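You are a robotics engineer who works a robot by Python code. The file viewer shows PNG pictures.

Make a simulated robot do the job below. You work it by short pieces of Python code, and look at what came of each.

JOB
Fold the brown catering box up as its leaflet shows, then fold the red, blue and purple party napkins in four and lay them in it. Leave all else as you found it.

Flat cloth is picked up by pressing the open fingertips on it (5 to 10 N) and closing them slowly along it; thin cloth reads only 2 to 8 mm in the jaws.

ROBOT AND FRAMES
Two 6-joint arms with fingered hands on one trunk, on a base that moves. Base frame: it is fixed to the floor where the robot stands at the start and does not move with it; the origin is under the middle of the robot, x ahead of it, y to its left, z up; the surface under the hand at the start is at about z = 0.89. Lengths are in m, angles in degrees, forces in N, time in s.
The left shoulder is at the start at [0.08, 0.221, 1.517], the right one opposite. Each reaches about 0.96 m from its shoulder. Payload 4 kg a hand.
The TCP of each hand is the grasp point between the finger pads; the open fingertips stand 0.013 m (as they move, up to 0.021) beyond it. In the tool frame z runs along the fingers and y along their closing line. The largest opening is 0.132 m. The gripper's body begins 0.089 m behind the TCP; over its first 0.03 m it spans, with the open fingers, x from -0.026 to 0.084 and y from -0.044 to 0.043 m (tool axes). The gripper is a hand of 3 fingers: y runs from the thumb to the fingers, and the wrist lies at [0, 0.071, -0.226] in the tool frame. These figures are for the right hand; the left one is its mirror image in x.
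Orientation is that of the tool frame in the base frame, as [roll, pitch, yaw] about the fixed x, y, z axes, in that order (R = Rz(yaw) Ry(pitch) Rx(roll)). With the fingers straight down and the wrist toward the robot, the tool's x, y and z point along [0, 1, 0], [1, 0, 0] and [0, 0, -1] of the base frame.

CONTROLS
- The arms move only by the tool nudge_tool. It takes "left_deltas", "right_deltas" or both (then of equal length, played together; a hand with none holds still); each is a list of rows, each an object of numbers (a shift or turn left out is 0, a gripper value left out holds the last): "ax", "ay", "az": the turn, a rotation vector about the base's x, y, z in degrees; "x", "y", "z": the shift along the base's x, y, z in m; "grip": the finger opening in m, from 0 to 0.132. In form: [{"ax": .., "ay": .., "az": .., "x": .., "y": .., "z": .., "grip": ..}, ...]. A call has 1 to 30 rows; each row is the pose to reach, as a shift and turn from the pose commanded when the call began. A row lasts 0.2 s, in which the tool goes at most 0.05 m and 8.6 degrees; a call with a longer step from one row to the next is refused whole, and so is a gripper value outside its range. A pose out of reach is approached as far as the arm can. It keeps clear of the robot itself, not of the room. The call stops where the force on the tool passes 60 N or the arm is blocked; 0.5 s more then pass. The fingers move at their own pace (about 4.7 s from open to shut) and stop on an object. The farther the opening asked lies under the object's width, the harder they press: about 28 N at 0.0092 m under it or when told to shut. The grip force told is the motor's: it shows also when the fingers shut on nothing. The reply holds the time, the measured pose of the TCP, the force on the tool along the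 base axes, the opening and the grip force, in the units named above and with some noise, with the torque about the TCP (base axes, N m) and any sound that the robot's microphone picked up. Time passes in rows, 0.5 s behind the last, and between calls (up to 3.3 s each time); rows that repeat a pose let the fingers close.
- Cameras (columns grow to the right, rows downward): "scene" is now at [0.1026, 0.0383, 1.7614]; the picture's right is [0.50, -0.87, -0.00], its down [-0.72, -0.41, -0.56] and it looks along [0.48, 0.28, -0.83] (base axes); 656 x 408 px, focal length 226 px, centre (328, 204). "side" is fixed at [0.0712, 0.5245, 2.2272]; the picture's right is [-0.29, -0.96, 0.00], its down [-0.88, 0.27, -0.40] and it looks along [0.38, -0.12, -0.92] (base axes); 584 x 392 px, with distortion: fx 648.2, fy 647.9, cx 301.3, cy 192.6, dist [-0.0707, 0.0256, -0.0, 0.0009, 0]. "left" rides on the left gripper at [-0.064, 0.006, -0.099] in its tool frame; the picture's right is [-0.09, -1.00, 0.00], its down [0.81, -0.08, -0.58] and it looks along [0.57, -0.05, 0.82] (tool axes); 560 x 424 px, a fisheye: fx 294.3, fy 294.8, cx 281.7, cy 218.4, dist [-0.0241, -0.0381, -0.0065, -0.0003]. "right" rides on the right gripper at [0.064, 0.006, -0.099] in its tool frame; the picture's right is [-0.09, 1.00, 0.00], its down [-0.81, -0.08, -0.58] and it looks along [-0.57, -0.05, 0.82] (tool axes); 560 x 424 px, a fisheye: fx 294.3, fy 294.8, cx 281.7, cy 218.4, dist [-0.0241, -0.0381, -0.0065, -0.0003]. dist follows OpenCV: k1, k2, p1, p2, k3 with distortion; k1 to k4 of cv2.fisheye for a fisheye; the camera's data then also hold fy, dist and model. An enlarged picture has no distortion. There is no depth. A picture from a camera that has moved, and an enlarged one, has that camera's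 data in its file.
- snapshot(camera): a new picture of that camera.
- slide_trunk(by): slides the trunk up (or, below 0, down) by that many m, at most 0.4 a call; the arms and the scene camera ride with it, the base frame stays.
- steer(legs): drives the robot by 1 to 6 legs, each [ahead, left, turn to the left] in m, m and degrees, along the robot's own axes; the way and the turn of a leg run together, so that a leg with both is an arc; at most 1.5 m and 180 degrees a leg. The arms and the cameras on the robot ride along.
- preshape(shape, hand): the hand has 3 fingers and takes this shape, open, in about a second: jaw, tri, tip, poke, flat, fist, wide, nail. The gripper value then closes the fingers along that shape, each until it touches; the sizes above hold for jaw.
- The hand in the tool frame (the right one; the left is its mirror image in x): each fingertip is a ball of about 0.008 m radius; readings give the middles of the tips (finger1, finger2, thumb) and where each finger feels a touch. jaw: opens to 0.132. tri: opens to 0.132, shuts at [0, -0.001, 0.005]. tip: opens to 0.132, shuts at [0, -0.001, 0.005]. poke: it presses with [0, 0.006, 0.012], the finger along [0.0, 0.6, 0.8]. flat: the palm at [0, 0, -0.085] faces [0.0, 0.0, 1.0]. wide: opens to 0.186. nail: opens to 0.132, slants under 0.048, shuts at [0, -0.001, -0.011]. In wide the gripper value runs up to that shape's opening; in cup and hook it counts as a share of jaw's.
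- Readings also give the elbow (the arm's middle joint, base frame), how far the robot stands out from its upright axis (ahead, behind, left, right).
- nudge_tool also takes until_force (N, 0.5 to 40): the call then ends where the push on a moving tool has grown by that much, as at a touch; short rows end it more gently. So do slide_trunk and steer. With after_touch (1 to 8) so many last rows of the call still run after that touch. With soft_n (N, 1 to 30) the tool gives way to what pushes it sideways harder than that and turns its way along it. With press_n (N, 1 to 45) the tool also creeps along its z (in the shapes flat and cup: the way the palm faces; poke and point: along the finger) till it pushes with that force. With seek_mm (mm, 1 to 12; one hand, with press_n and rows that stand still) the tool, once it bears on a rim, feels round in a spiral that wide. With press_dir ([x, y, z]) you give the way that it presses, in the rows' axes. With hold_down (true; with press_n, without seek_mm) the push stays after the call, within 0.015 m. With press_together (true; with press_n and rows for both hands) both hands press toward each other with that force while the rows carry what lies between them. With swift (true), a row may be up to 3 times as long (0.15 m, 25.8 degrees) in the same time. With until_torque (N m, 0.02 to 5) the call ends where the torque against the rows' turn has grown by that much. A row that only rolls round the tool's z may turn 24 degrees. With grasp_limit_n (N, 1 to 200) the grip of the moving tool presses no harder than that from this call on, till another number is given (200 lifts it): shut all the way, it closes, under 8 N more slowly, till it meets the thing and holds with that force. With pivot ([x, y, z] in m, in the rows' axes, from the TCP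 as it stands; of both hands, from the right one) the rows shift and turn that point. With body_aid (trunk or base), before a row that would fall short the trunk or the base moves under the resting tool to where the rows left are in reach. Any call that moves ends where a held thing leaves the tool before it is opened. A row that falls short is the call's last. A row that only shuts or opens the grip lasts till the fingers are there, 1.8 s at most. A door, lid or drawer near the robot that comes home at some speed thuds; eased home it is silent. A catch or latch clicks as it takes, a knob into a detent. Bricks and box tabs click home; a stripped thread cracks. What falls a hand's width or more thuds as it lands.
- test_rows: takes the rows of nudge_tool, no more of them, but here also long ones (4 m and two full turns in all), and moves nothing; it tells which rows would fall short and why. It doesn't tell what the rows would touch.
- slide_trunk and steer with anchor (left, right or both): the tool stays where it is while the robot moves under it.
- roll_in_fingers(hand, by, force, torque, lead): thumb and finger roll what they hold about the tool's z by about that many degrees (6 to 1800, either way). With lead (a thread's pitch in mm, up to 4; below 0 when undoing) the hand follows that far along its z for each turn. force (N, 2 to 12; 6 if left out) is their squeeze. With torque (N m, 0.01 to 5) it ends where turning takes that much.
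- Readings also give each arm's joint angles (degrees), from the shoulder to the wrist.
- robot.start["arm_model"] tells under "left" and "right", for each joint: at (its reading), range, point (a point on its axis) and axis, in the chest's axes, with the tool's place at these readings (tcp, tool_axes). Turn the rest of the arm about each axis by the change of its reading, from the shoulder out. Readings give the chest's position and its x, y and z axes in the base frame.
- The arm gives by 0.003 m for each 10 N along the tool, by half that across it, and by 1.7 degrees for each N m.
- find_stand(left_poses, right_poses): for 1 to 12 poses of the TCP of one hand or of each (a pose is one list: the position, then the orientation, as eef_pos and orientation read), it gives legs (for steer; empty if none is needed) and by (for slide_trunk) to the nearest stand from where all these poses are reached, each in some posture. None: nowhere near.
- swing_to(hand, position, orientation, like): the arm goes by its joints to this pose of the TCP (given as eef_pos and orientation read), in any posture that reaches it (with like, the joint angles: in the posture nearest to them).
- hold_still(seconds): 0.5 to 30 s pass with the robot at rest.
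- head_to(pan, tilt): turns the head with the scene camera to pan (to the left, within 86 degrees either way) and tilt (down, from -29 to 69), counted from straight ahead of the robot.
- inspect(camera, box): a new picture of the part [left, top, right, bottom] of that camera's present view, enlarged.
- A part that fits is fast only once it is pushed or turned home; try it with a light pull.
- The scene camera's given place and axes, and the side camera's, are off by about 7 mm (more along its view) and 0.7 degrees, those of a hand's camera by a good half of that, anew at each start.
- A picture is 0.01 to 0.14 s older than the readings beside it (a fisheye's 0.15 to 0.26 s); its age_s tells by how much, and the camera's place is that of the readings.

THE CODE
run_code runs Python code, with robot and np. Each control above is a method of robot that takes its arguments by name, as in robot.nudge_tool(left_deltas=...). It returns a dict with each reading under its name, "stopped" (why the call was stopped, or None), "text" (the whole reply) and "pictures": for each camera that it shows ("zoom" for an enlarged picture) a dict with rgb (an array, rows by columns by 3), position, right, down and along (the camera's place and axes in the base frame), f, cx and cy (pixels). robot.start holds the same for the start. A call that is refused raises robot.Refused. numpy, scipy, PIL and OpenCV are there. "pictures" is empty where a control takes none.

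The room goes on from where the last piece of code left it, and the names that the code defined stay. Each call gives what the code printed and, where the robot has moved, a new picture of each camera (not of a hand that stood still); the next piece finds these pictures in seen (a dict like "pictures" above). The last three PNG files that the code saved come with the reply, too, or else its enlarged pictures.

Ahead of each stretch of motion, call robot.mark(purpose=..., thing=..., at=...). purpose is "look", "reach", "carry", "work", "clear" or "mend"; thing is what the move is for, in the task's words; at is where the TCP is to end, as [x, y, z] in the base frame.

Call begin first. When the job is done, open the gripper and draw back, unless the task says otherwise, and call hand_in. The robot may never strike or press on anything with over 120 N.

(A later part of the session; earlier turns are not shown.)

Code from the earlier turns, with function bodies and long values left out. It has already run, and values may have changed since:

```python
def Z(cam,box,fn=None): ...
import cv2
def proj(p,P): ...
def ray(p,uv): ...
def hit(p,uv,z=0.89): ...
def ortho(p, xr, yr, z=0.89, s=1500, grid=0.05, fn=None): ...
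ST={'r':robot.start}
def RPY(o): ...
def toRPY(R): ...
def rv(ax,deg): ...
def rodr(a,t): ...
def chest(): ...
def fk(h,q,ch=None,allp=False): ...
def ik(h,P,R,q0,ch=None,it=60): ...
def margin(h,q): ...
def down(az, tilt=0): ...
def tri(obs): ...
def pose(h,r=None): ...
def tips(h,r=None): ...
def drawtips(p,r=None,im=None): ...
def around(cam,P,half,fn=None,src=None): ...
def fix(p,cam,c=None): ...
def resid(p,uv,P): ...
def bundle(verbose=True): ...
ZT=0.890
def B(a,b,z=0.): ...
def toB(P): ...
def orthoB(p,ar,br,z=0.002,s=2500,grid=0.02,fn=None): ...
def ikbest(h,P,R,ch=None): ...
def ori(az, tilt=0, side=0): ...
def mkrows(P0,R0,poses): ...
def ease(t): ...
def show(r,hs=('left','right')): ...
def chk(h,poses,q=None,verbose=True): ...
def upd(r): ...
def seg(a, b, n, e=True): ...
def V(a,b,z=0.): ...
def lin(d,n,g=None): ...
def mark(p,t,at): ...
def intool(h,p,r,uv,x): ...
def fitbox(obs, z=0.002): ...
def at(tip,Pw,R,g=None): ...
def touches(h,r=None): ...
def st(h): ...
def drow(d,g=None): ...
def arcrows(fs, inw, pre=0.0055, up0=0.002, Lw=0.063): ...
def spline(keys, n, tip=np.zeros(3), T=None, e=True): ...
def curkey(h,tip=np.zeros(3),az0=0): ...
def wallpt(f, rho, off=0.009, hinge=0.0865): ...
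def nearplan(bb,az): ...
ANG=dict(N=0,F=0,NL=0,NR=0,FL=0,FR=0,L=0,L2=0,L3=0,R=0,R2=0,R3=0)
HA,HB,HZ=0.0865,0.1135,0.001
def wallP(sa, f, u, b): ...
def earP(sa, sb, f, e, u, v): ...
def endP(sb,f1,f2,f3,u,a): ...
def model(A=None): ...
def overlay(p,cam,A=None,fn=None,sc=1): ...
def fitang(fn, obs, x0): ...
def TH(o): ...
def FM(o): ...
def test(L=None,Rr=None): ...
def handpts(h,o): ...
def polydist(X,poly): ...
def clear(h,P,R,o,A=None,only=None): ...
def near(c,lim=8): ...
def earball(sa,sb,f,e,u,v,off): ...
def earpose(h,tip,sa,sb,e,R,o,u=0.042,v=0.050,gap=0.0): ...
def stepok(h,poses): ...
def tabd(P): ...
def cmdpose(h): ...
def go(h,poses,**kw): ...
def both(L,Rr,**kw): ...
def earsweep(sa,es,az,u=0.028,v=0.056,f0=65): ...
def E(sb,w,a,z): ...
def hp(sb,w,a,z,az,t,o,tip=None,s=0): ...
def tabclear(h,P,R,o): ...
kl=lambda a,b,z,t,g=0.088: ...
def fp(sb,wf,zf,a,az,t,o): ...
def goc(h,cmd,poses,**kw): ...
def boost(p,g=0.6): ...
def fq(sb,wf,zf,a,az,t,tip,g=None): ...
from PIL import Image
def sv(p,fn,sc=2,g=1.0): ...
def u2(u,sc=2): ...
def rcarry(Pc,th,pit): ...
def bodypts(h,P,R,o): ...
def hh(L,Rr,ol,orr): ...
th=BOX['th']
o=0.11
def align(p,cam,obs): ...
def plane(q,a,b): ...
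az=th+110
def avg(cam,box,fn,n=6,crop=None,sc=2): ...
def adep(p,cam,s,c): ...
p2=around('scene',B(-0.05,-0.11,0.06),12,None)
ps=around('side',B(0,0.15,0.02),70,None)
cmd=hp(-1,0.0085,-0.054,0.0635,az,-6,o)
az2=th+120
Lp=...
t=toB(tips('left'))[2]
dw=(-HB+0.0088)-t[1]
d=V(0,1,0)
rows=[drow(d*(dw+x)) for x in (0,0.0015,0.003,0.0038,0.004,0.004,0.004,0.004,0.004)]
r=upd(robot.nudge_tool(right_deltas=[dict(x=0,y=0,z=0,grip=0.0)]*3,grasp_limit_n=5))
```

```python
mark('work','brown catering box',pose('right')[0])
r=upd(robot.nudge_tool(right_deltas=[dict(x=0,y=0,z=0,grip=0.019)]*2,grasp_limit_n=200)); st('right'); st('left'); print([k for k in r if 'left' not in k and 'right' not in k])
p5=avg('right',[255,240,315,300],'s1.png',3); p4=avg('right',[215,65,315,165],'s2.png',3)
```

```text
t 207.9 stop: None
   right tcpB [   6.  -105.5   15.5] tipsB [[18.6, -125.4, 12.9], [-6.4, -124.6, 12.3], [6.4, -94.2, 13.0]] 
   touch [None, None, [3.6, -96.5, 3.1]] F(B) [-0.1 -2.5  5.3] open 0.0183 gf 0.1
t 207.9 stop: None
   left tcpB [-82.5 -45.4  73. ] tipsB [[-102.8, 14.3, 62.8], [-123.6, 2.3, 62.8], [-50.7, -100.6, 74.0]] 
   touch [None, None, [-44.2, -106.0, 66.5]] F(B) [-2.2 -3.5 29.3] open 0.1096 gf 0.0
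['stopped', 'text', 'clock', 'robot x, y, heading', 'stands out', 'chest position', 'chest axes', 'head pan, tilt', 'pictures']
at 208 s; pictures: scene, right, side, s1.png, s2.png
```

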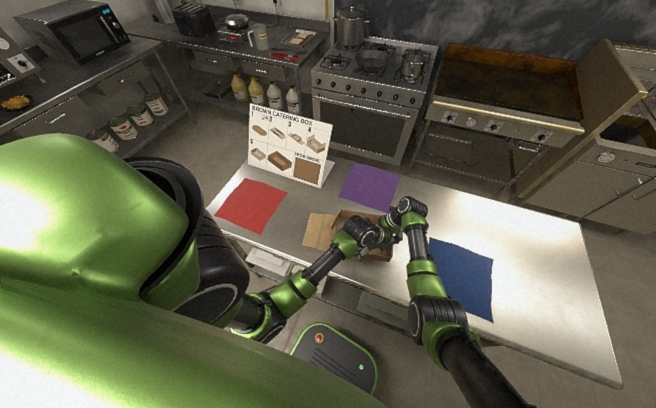

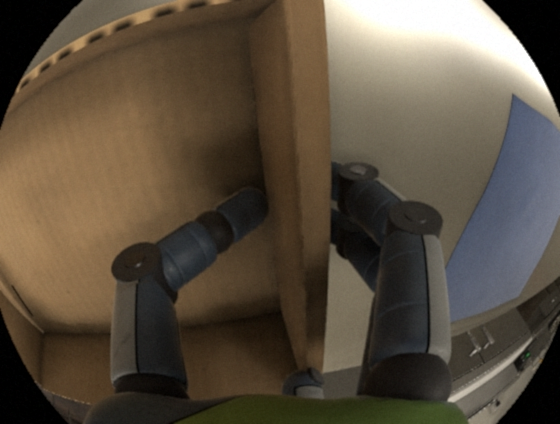

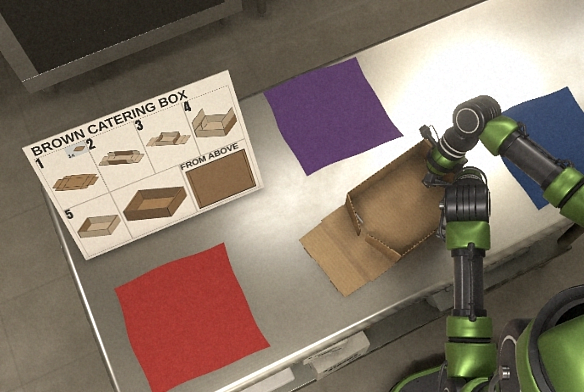

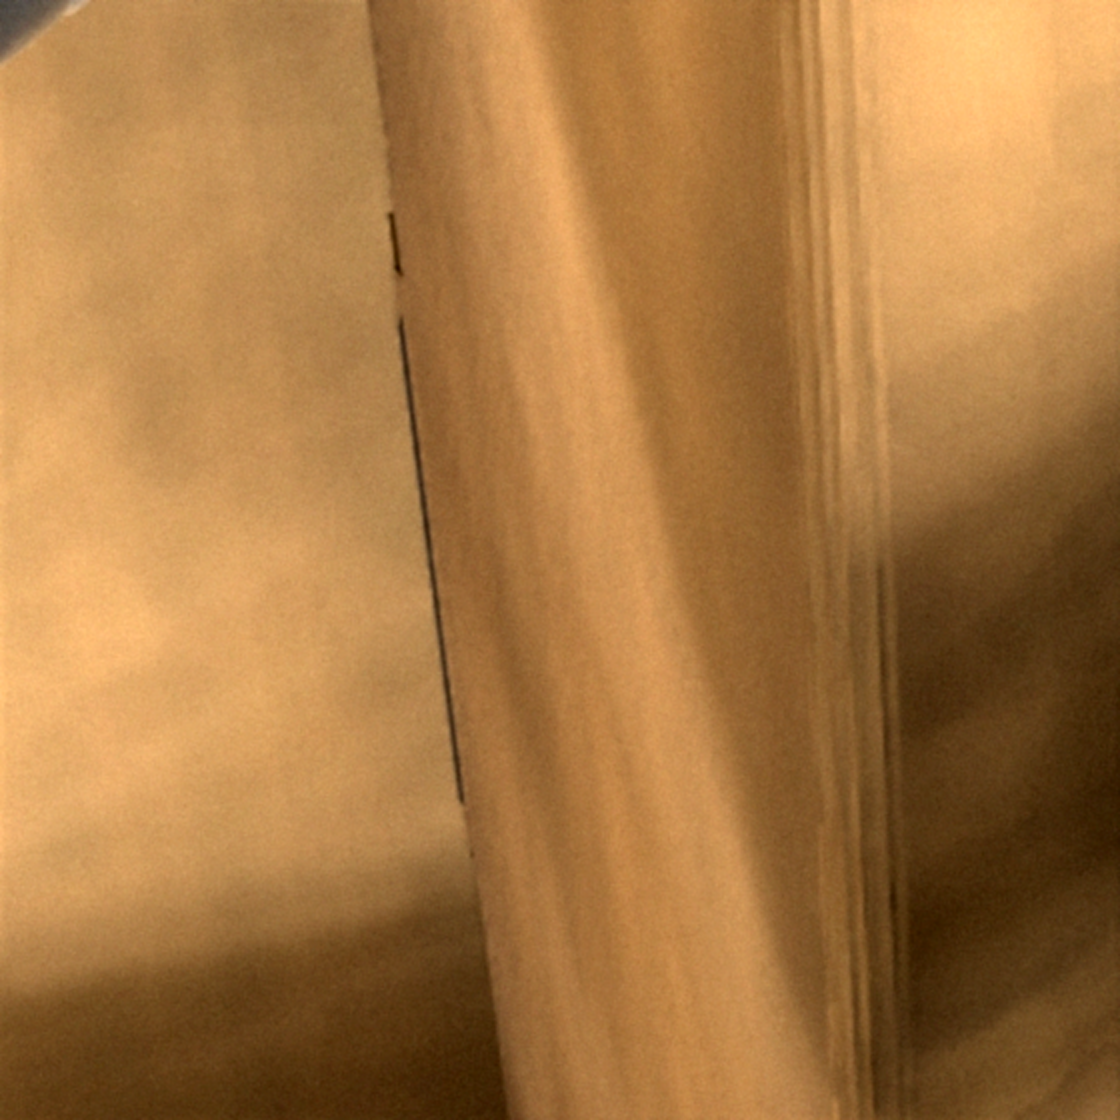

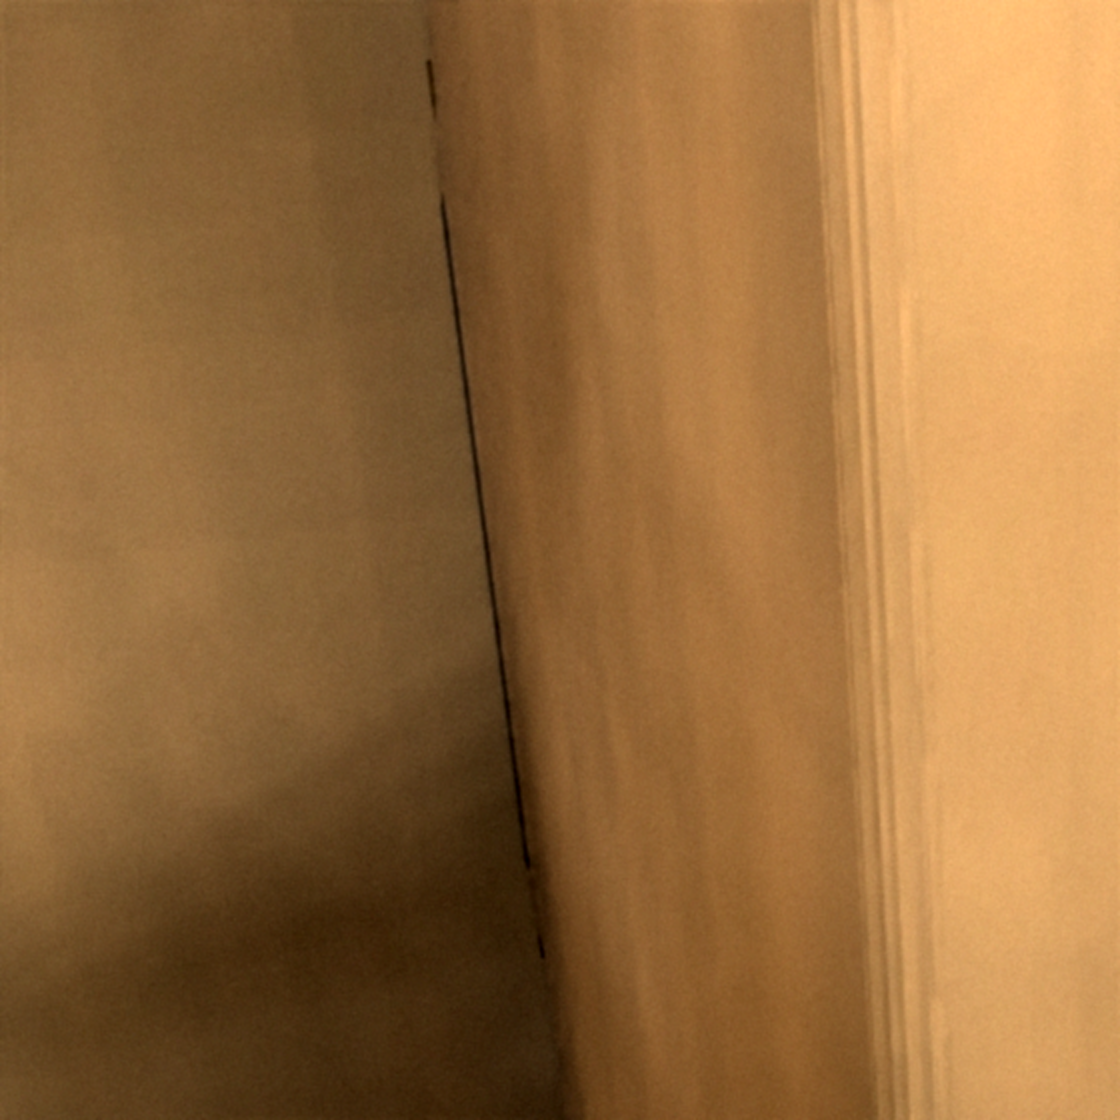

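```python
LOG=[]
def upd(r):
    ST['r']=r; LOG.append({k:v for k,v in r.items() if k!='pictures'})
    ex=[k for k in r if not k.startswith(('left','right')) and k not in ('stopped','text','clock','robot x, y, heading','stands out','chest position','chest axes','head pan, tilt','pictures','trunk travel left (down, up)')]
    for k in ex: print('  EXTRA',k,r[k])
    return r
mark('work','brown catering box',pose('left')[0])
rows=[drow(V(0,0.0005*i,-0.0016*i)) for i in (1,2,3,4,4)]
r=upd(robot.nudge_tool(left_deltas=rows)); st('left')
p5=avg('right',[255,240,315,300],'s1.png',3)
r=upd(robot.nudge_tool(right_deltas=[dict(x=0,y=0,z=0.001,grip=0.0)]*3,grasp_limit_n=9)); st('right'); st('left')
p5=avg('right',[255,240,315,300],'s2.png',3); p8=avg('right',[275,335,365,415],'s3.png',2)
```

```text
t 209.1 stop: None
   left tcpB [-82.9 -44.1  71.1] tipsB [[-102.8, 15.5, 59.6], [-123.7, 3.5, 59.6], [-50.9, -100.2, 74.4]] 
   touch [None, None, [-43.9, -106.4, 67.9]] F(B) [-4.5 -3.5 36.4] open 0.1105 gf 0.1
t 210.3 stop: None
   right tcpB [   5.2 -103.    18.3] tipsB [[17.5, -120.1, 15.1], [-6.9, -121.4, 16.0], [4.9, -95.3, 12.8]] 
   touch [[17.3, -113.3, 15.4], [-5.4, -114.0, 15.7], [4.7, -98.4, 4.9]] F(B) [0.8 1.5 6.4] open 0.0055 gf 6.9
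t 210.3 stop: None
   left tcpB [-83.  -43.9  70.6] tipsB [[-102.8, 15.7, 59.1], [-123.7, 3.8, 59.1], [-50.4, -101.0, 74.1]] 
   touch [None, None, [-43.9, -106.6, 67.8]] F(B) [-4.  -5.  35.8] open 0.1096 gf 0.1
at 210 s; pictures: scene, right, side, s1.png, s2.png, s3.png
```

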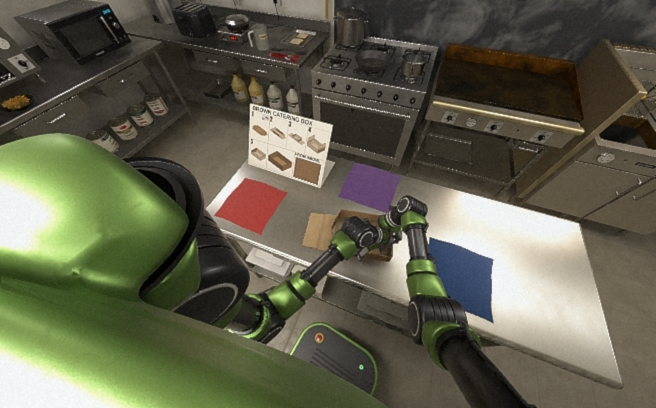

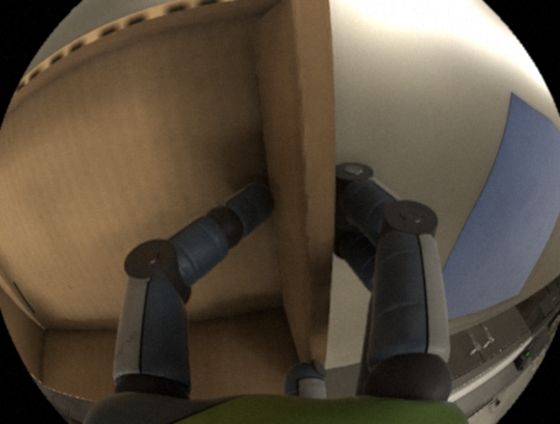

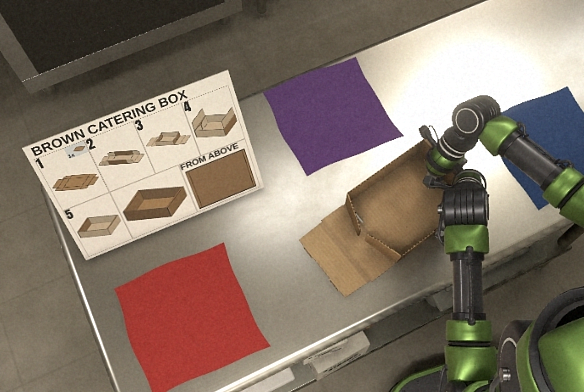

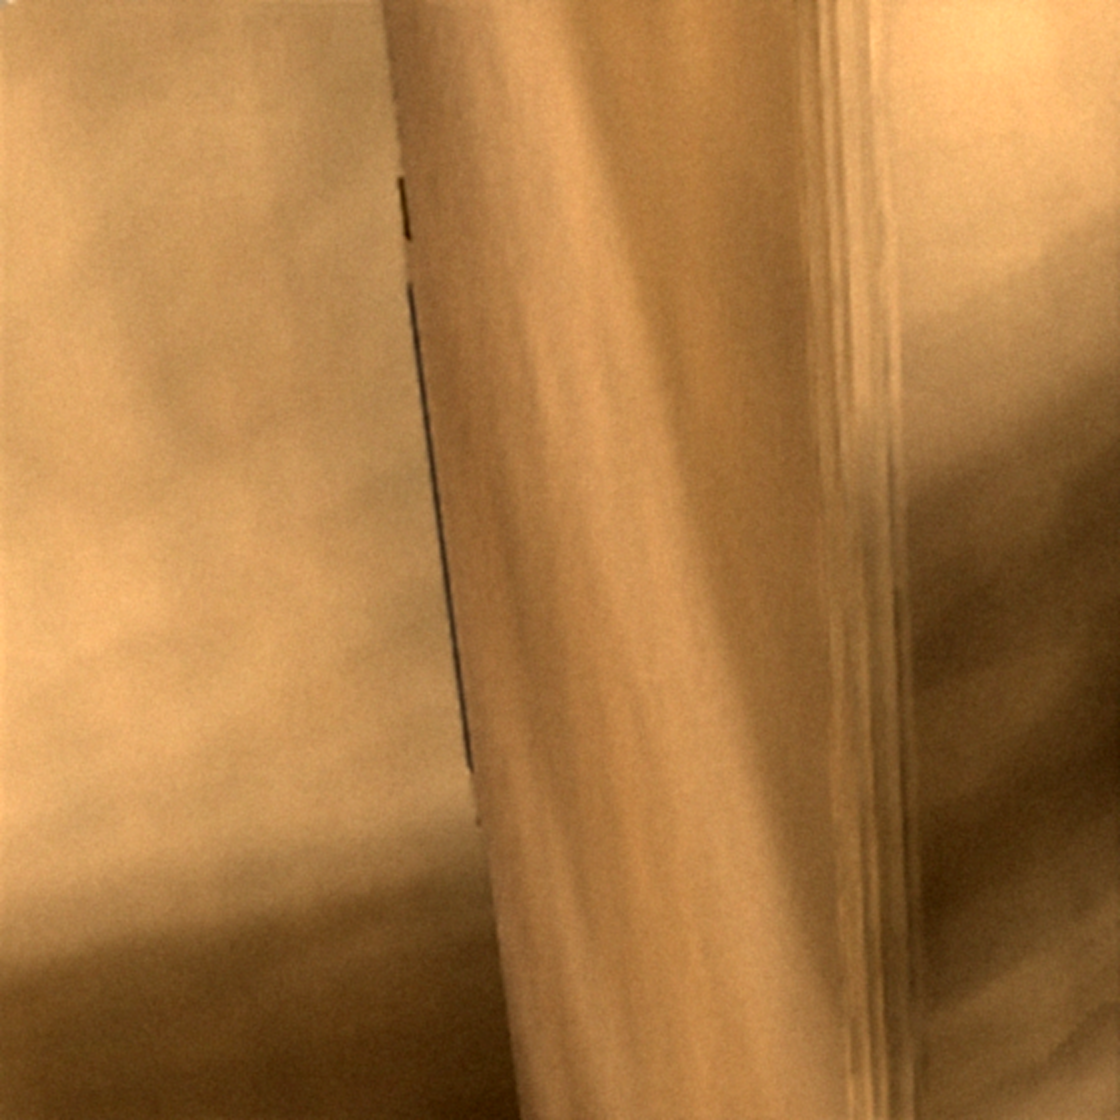

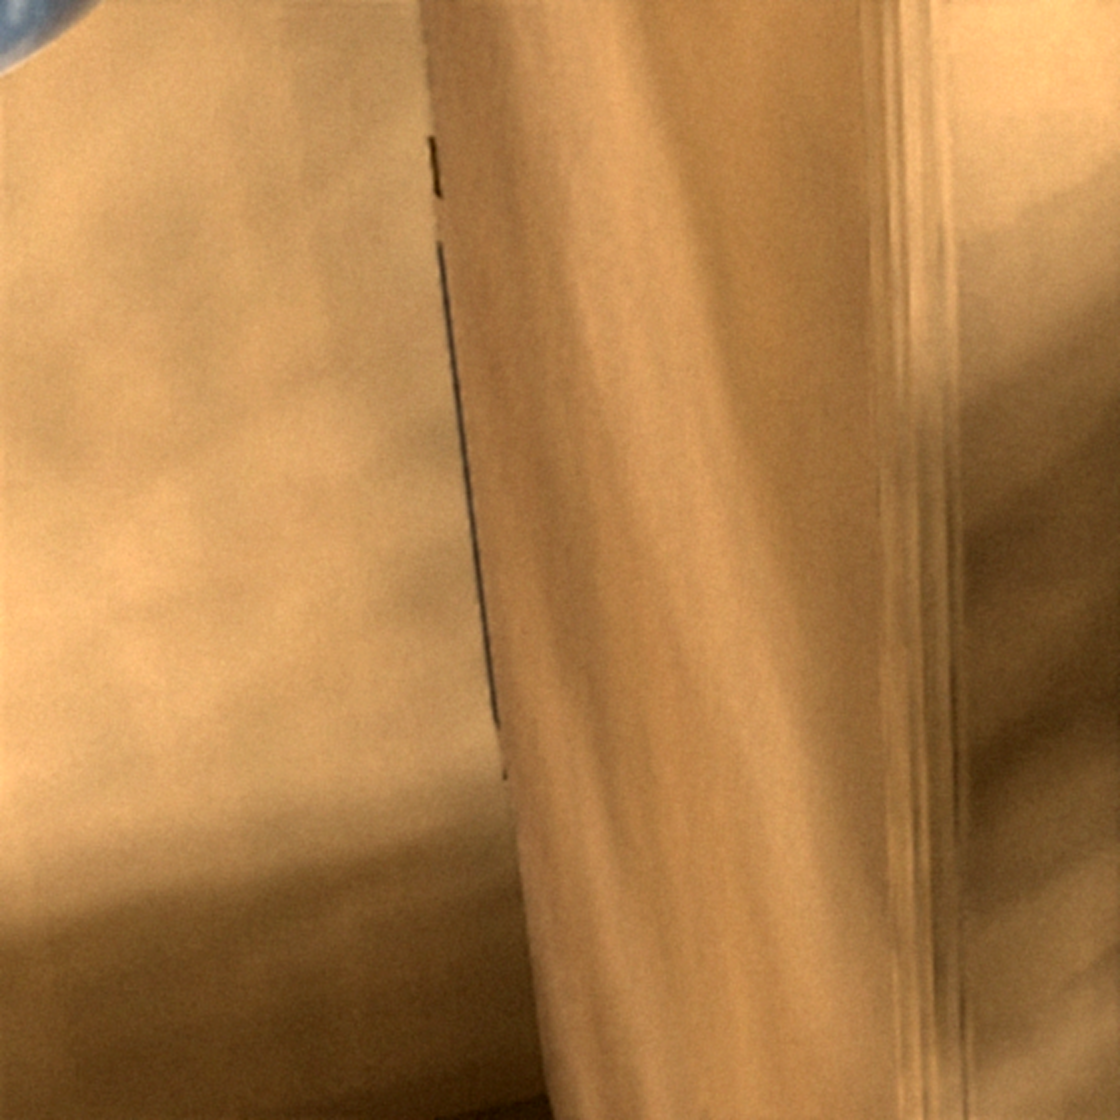

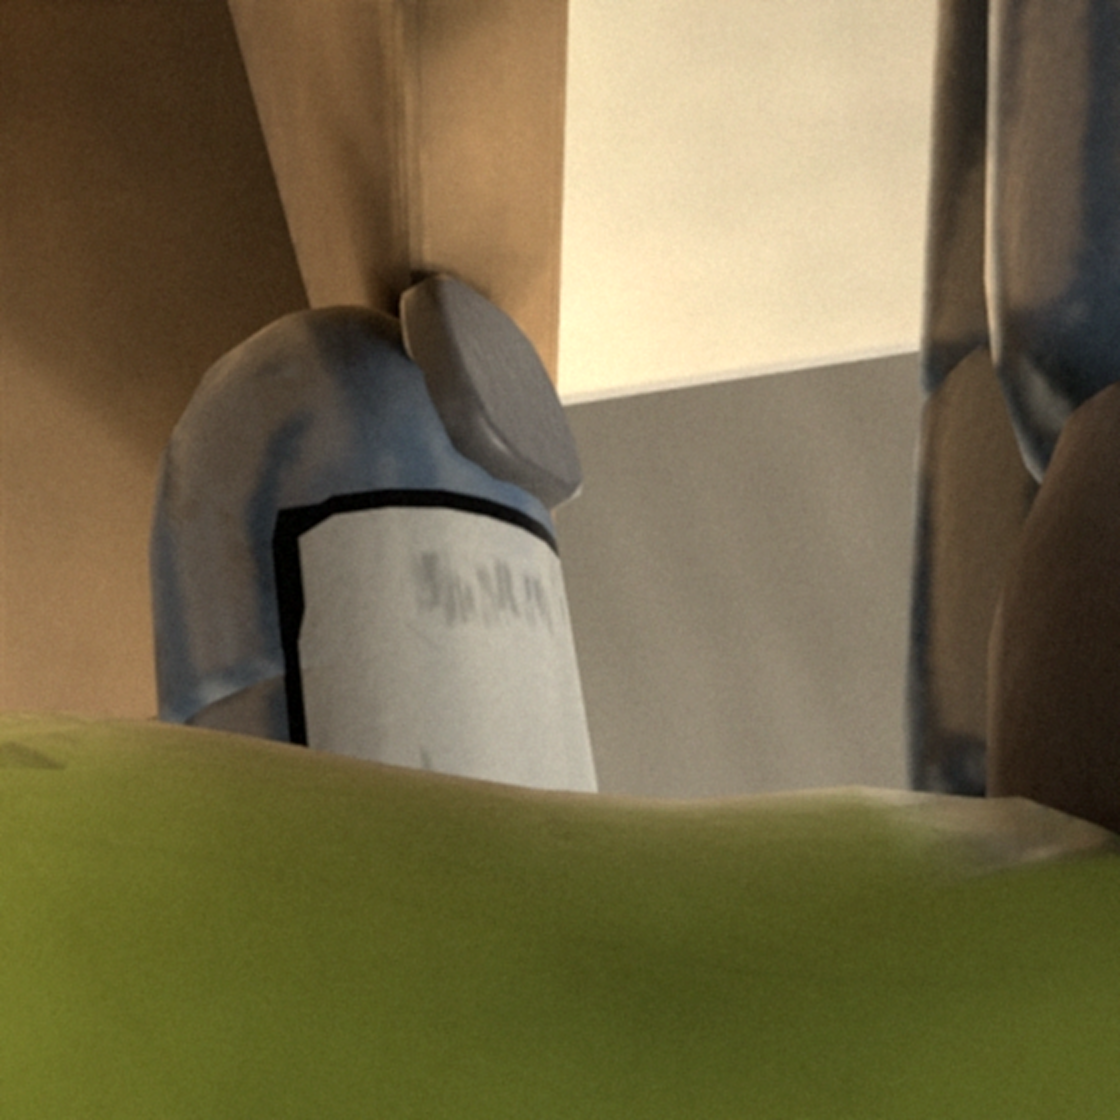

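```python
p9=avg('left',[330,205,420,285],'s1.png',4)
p10=avg('right',[225,0,355,70],'s2.png',4)
p11=Z('scene',[378,245,402,265]); Image.fromarray(cv2.resize(boost(p11,0.6),None,fx=2,fy=2,interpolation=cv2.INTER_CUBIC)).save('s3.png')
```

```text
at 210 s; pictures: s1.png, s2.png, s3.png
```

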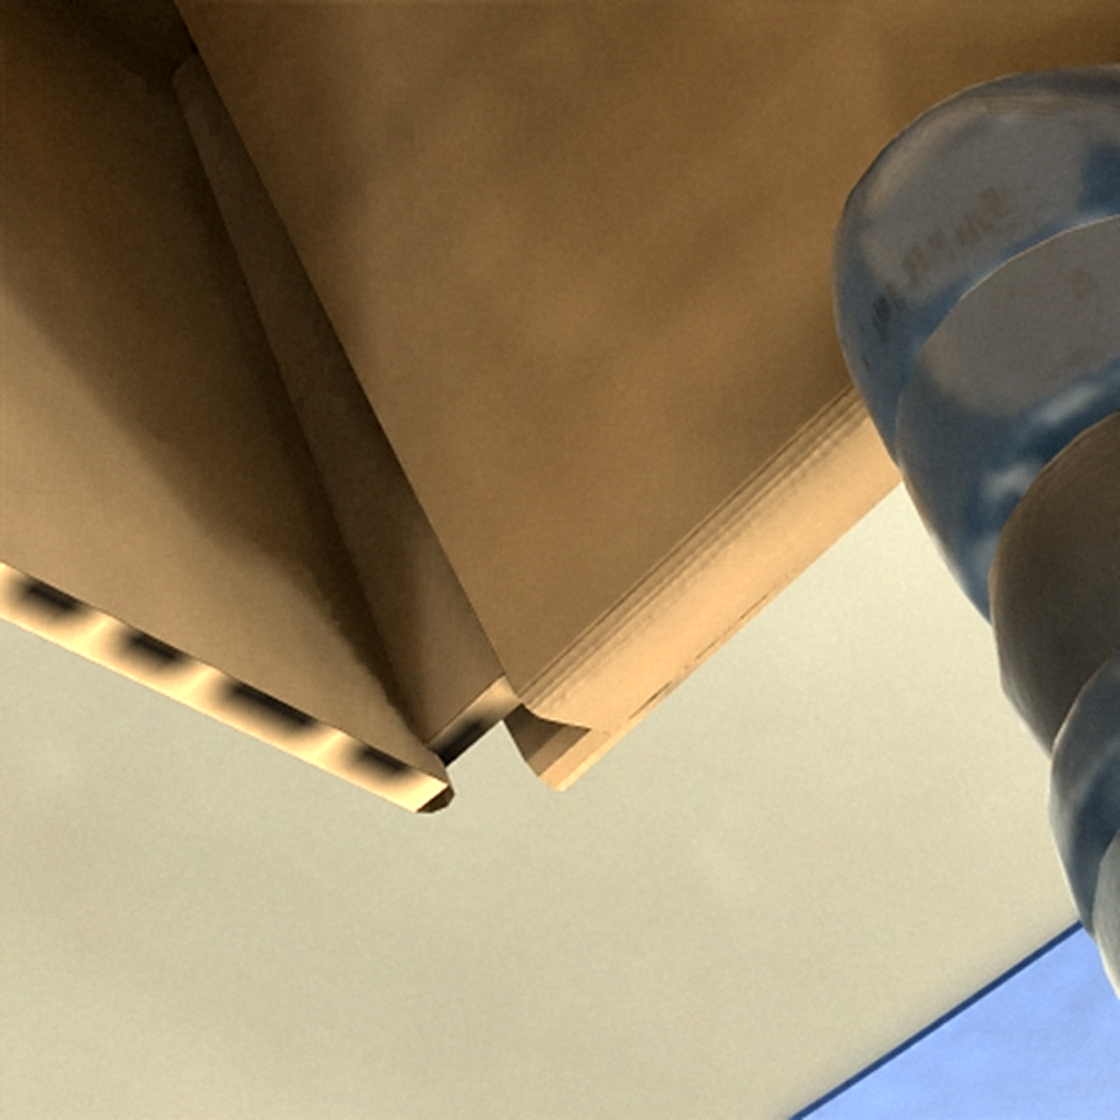

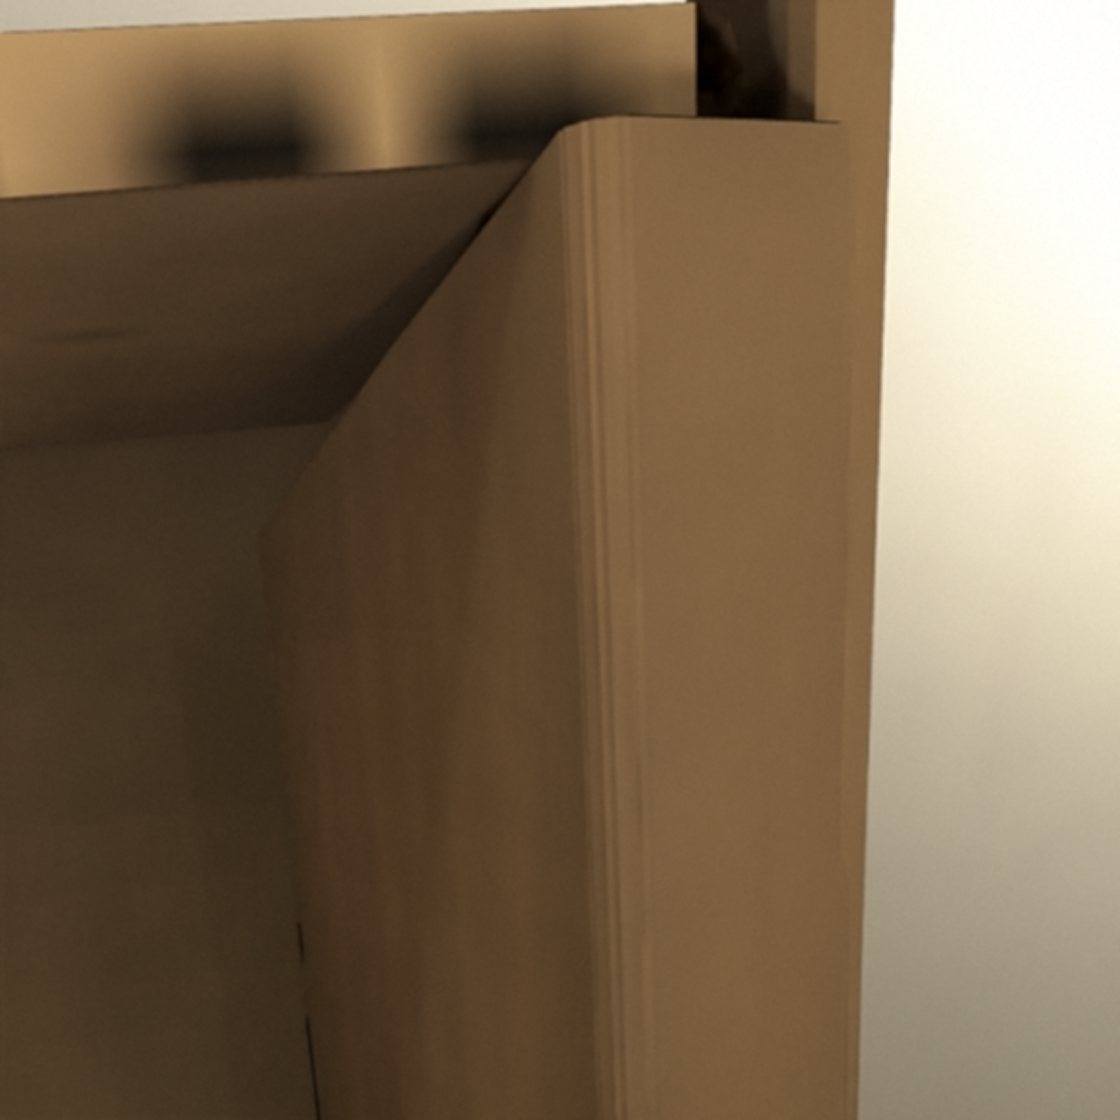

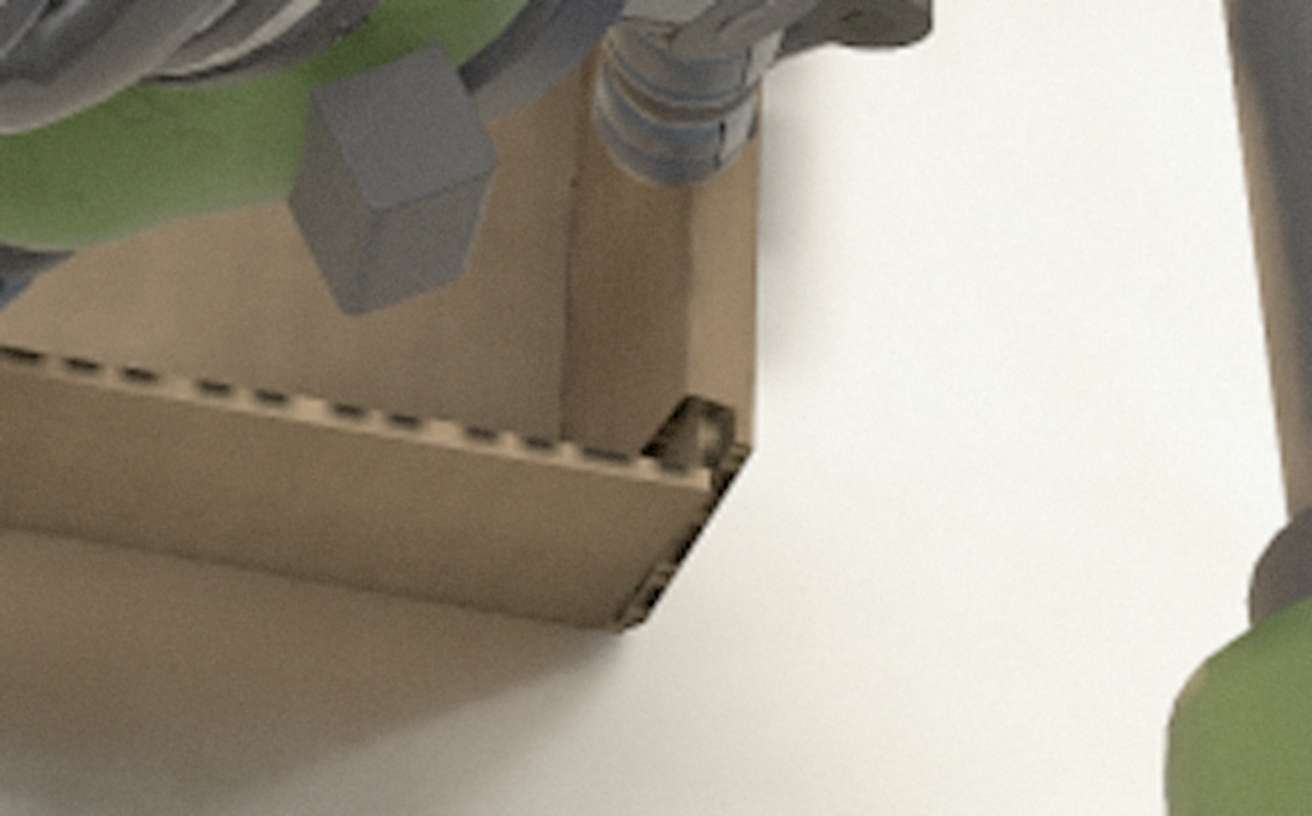

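```python
f=fix(p10,'right'); print('cam',(1000*toB(f['position'])).round(1))
for nm,u,z in (('strip end in',(620,116),0.0675),('strip end out',(840,123),0.0665),('inner top corner',(560,128),0.0664),('wall in 1',(530,160),0.0643),('wall in 0',(0,197),0.0643),('wall out',(693,3),0.0643),('wall out0',(0,33),0.0643),('wall end',(696,100),0.0643),('floor crease 0',(0,447),0.0022),('floor crease 1',(325,421),0.0022),('inner bottom corner',(258,535),0.005),('outer wall out',(893,5),0.065)):
    print(nm,(1000*toB(hit(f,u2(u),ZT+z))).round(2))
f=fix(p9,'left'); print('cam',(1000*toB(f['position'])).round(1))
for nm,u,z in (('strip end in',(535,716),0.0675),('strip end out',(590,730),0.0665),('near wall in',(447,783),0.0643),('near wall out',(418,811),0.0643),('near in 0',(0,565),0.0643),('ear top a',(428,742),0.062),('ear top b',(500,677),0.0625),('outer corner',(565,791),0.0662)):
    print(nm,(1000*toB(hit(f,u2(u),ZT+z))).round(2))
ps=around('side',B(0.085,0,0.04),75,None); overlay(ps,'side',fn='s1.png',sc=2)
p12=avg('right',[255,0,345,40],'s2.png',6)
```

```text
cam [ 72.7 -90.9 126.1]
strip end in [  83.38 -106.57   67.5 ]
strip end out [  83.24 -112.18   66.5 ]
inner top corner [  83.44 -105.43   66.4 ]
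wall in 1 [  83.29 -105.17   64.3 ]
wall in 0 [ 83.19 -92.5   64.3 ]
wall out [  85.8  -109.27   64.3 ]
wall out0 [ 85.86 -93.09  64.3 ]
wall end [  84.17 -109.32   64.3 ]
floor crease 0 [ 84.83 -92.14   2.2 ]
floor crease 1 [  84.9  -108.37    2.2 ]
inner bottom corner [  80.46 -104.05    5.  ]
outer wall out [  85.46 -113.96   65.  ]
cam [-33.3   2.7 171.1]
strip end in [ -84.25 -107.37   67.5 ]
strip end out [ -84.04 -111.61   66.5 ]
near wall in [ -91.4 -110.1   64.3]
near wall out [ -93.57 -110.18   64.3 ]
near in 0 [-91.62 -80.59  64.3 ]
ear top a [ -91.03 -109.53   62.  ]
ear top b [ -85.69 -109.09   62.5 ]
outer corner [ -87.8  -113.93   66.2 ]
at 210 s; pictures: s1.png, s2.png
```

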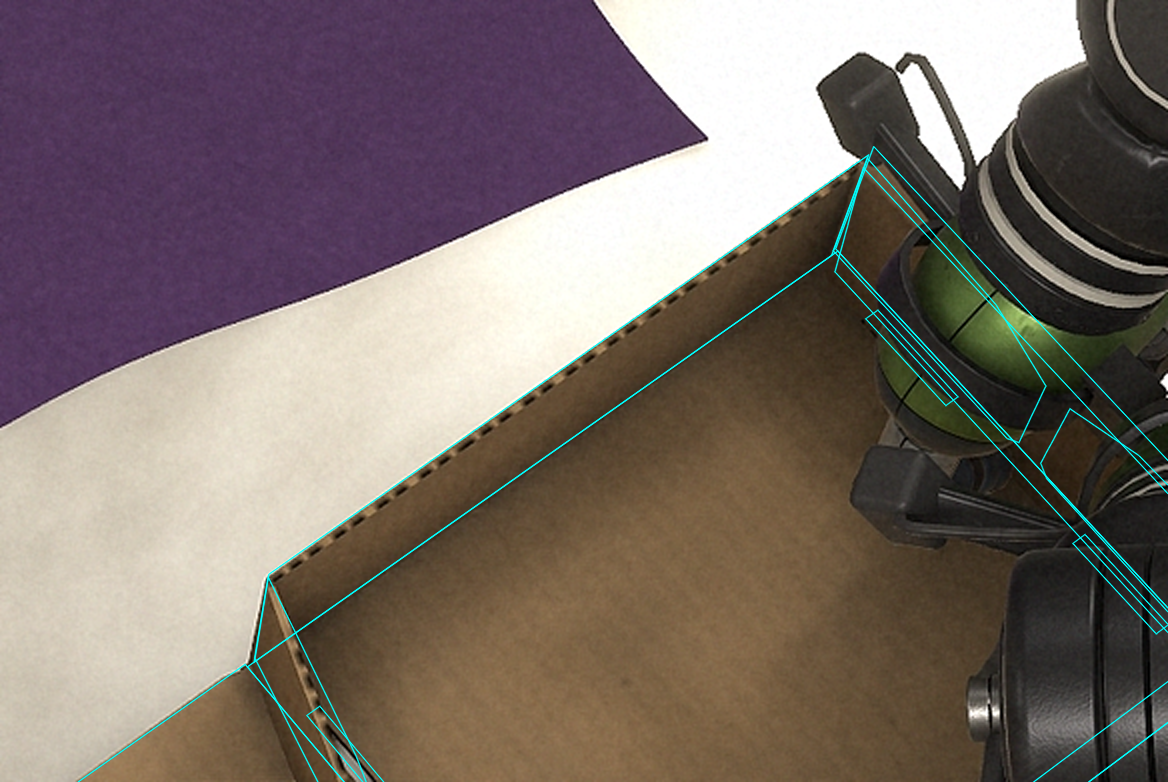

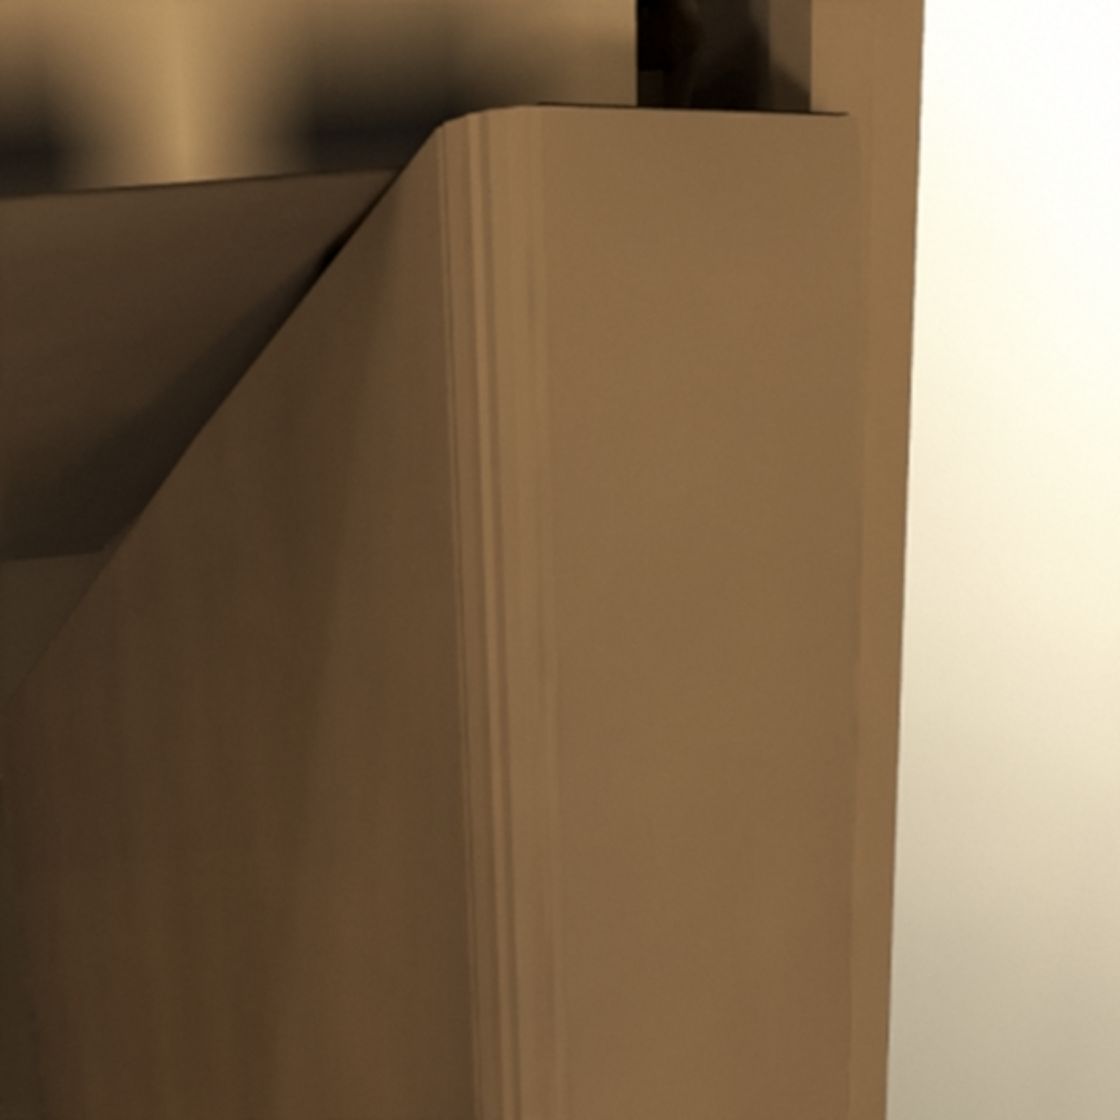

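```python
ANG['N']=84.3; ANG['F']=91.5
PL,RL=pose('left'); tp=tips('left')[2]
mark('work','brown catering box',PL+V(0.005,0.003,0))
rows=[dict(az=-1.2*i) for i in range(1,6)]+[dict(az=-6.0)]
r=upd(robot.nudge_tool(left_deltas=rows,pivot=[float(v) for v in (tp+V(0.006,-0.005,0)-PL)])); st('left'); st('right'); print(r['left_moment'])
p5=avg('right',[255,240,315,300],'s1.png',3); p9=avg('left',[330,205,420,285],'s2.png',3)
ps=around('side',B(0,0.04,0.03),115,None); overlay(ps,'side',fn='s3.png',sc=2)
```

```text
t 211.8 stop: None
   left tcpB [-76.8 -40.9  71.2] tipsB [[-91.6, 20.1, 59.5], [-113.4, 10.0, 59.5], [-49.1, -100.6, 74.2]] 
   touch [[-86.0, 21.1, 60.9], None, [-44.2, -105.3, 68.4]] F(B) [-6.4 -5.2 38.1] open 0.1096 gf 0.2
t 211.8 stop: None
   right tcpB [   5.5 -104.9   16.9] tipsB [[18.1, -121.0, 14.1], [-6.3, -119.6, 15.3], [5.7, -99.0, 11.8]] 
   touch [[17.8, -114.9, 13.1], [-5.9, -114.8, 15.2], [5.6, -104.6, 9.6]] F(B) [ 2.5 -0.8  3.2] open 0.0072 gf 9.4
[-1.64, -1.6, 0.28]
at 212 s; pictures: scene, left, side, s1.png, s2.png, s3.png
```

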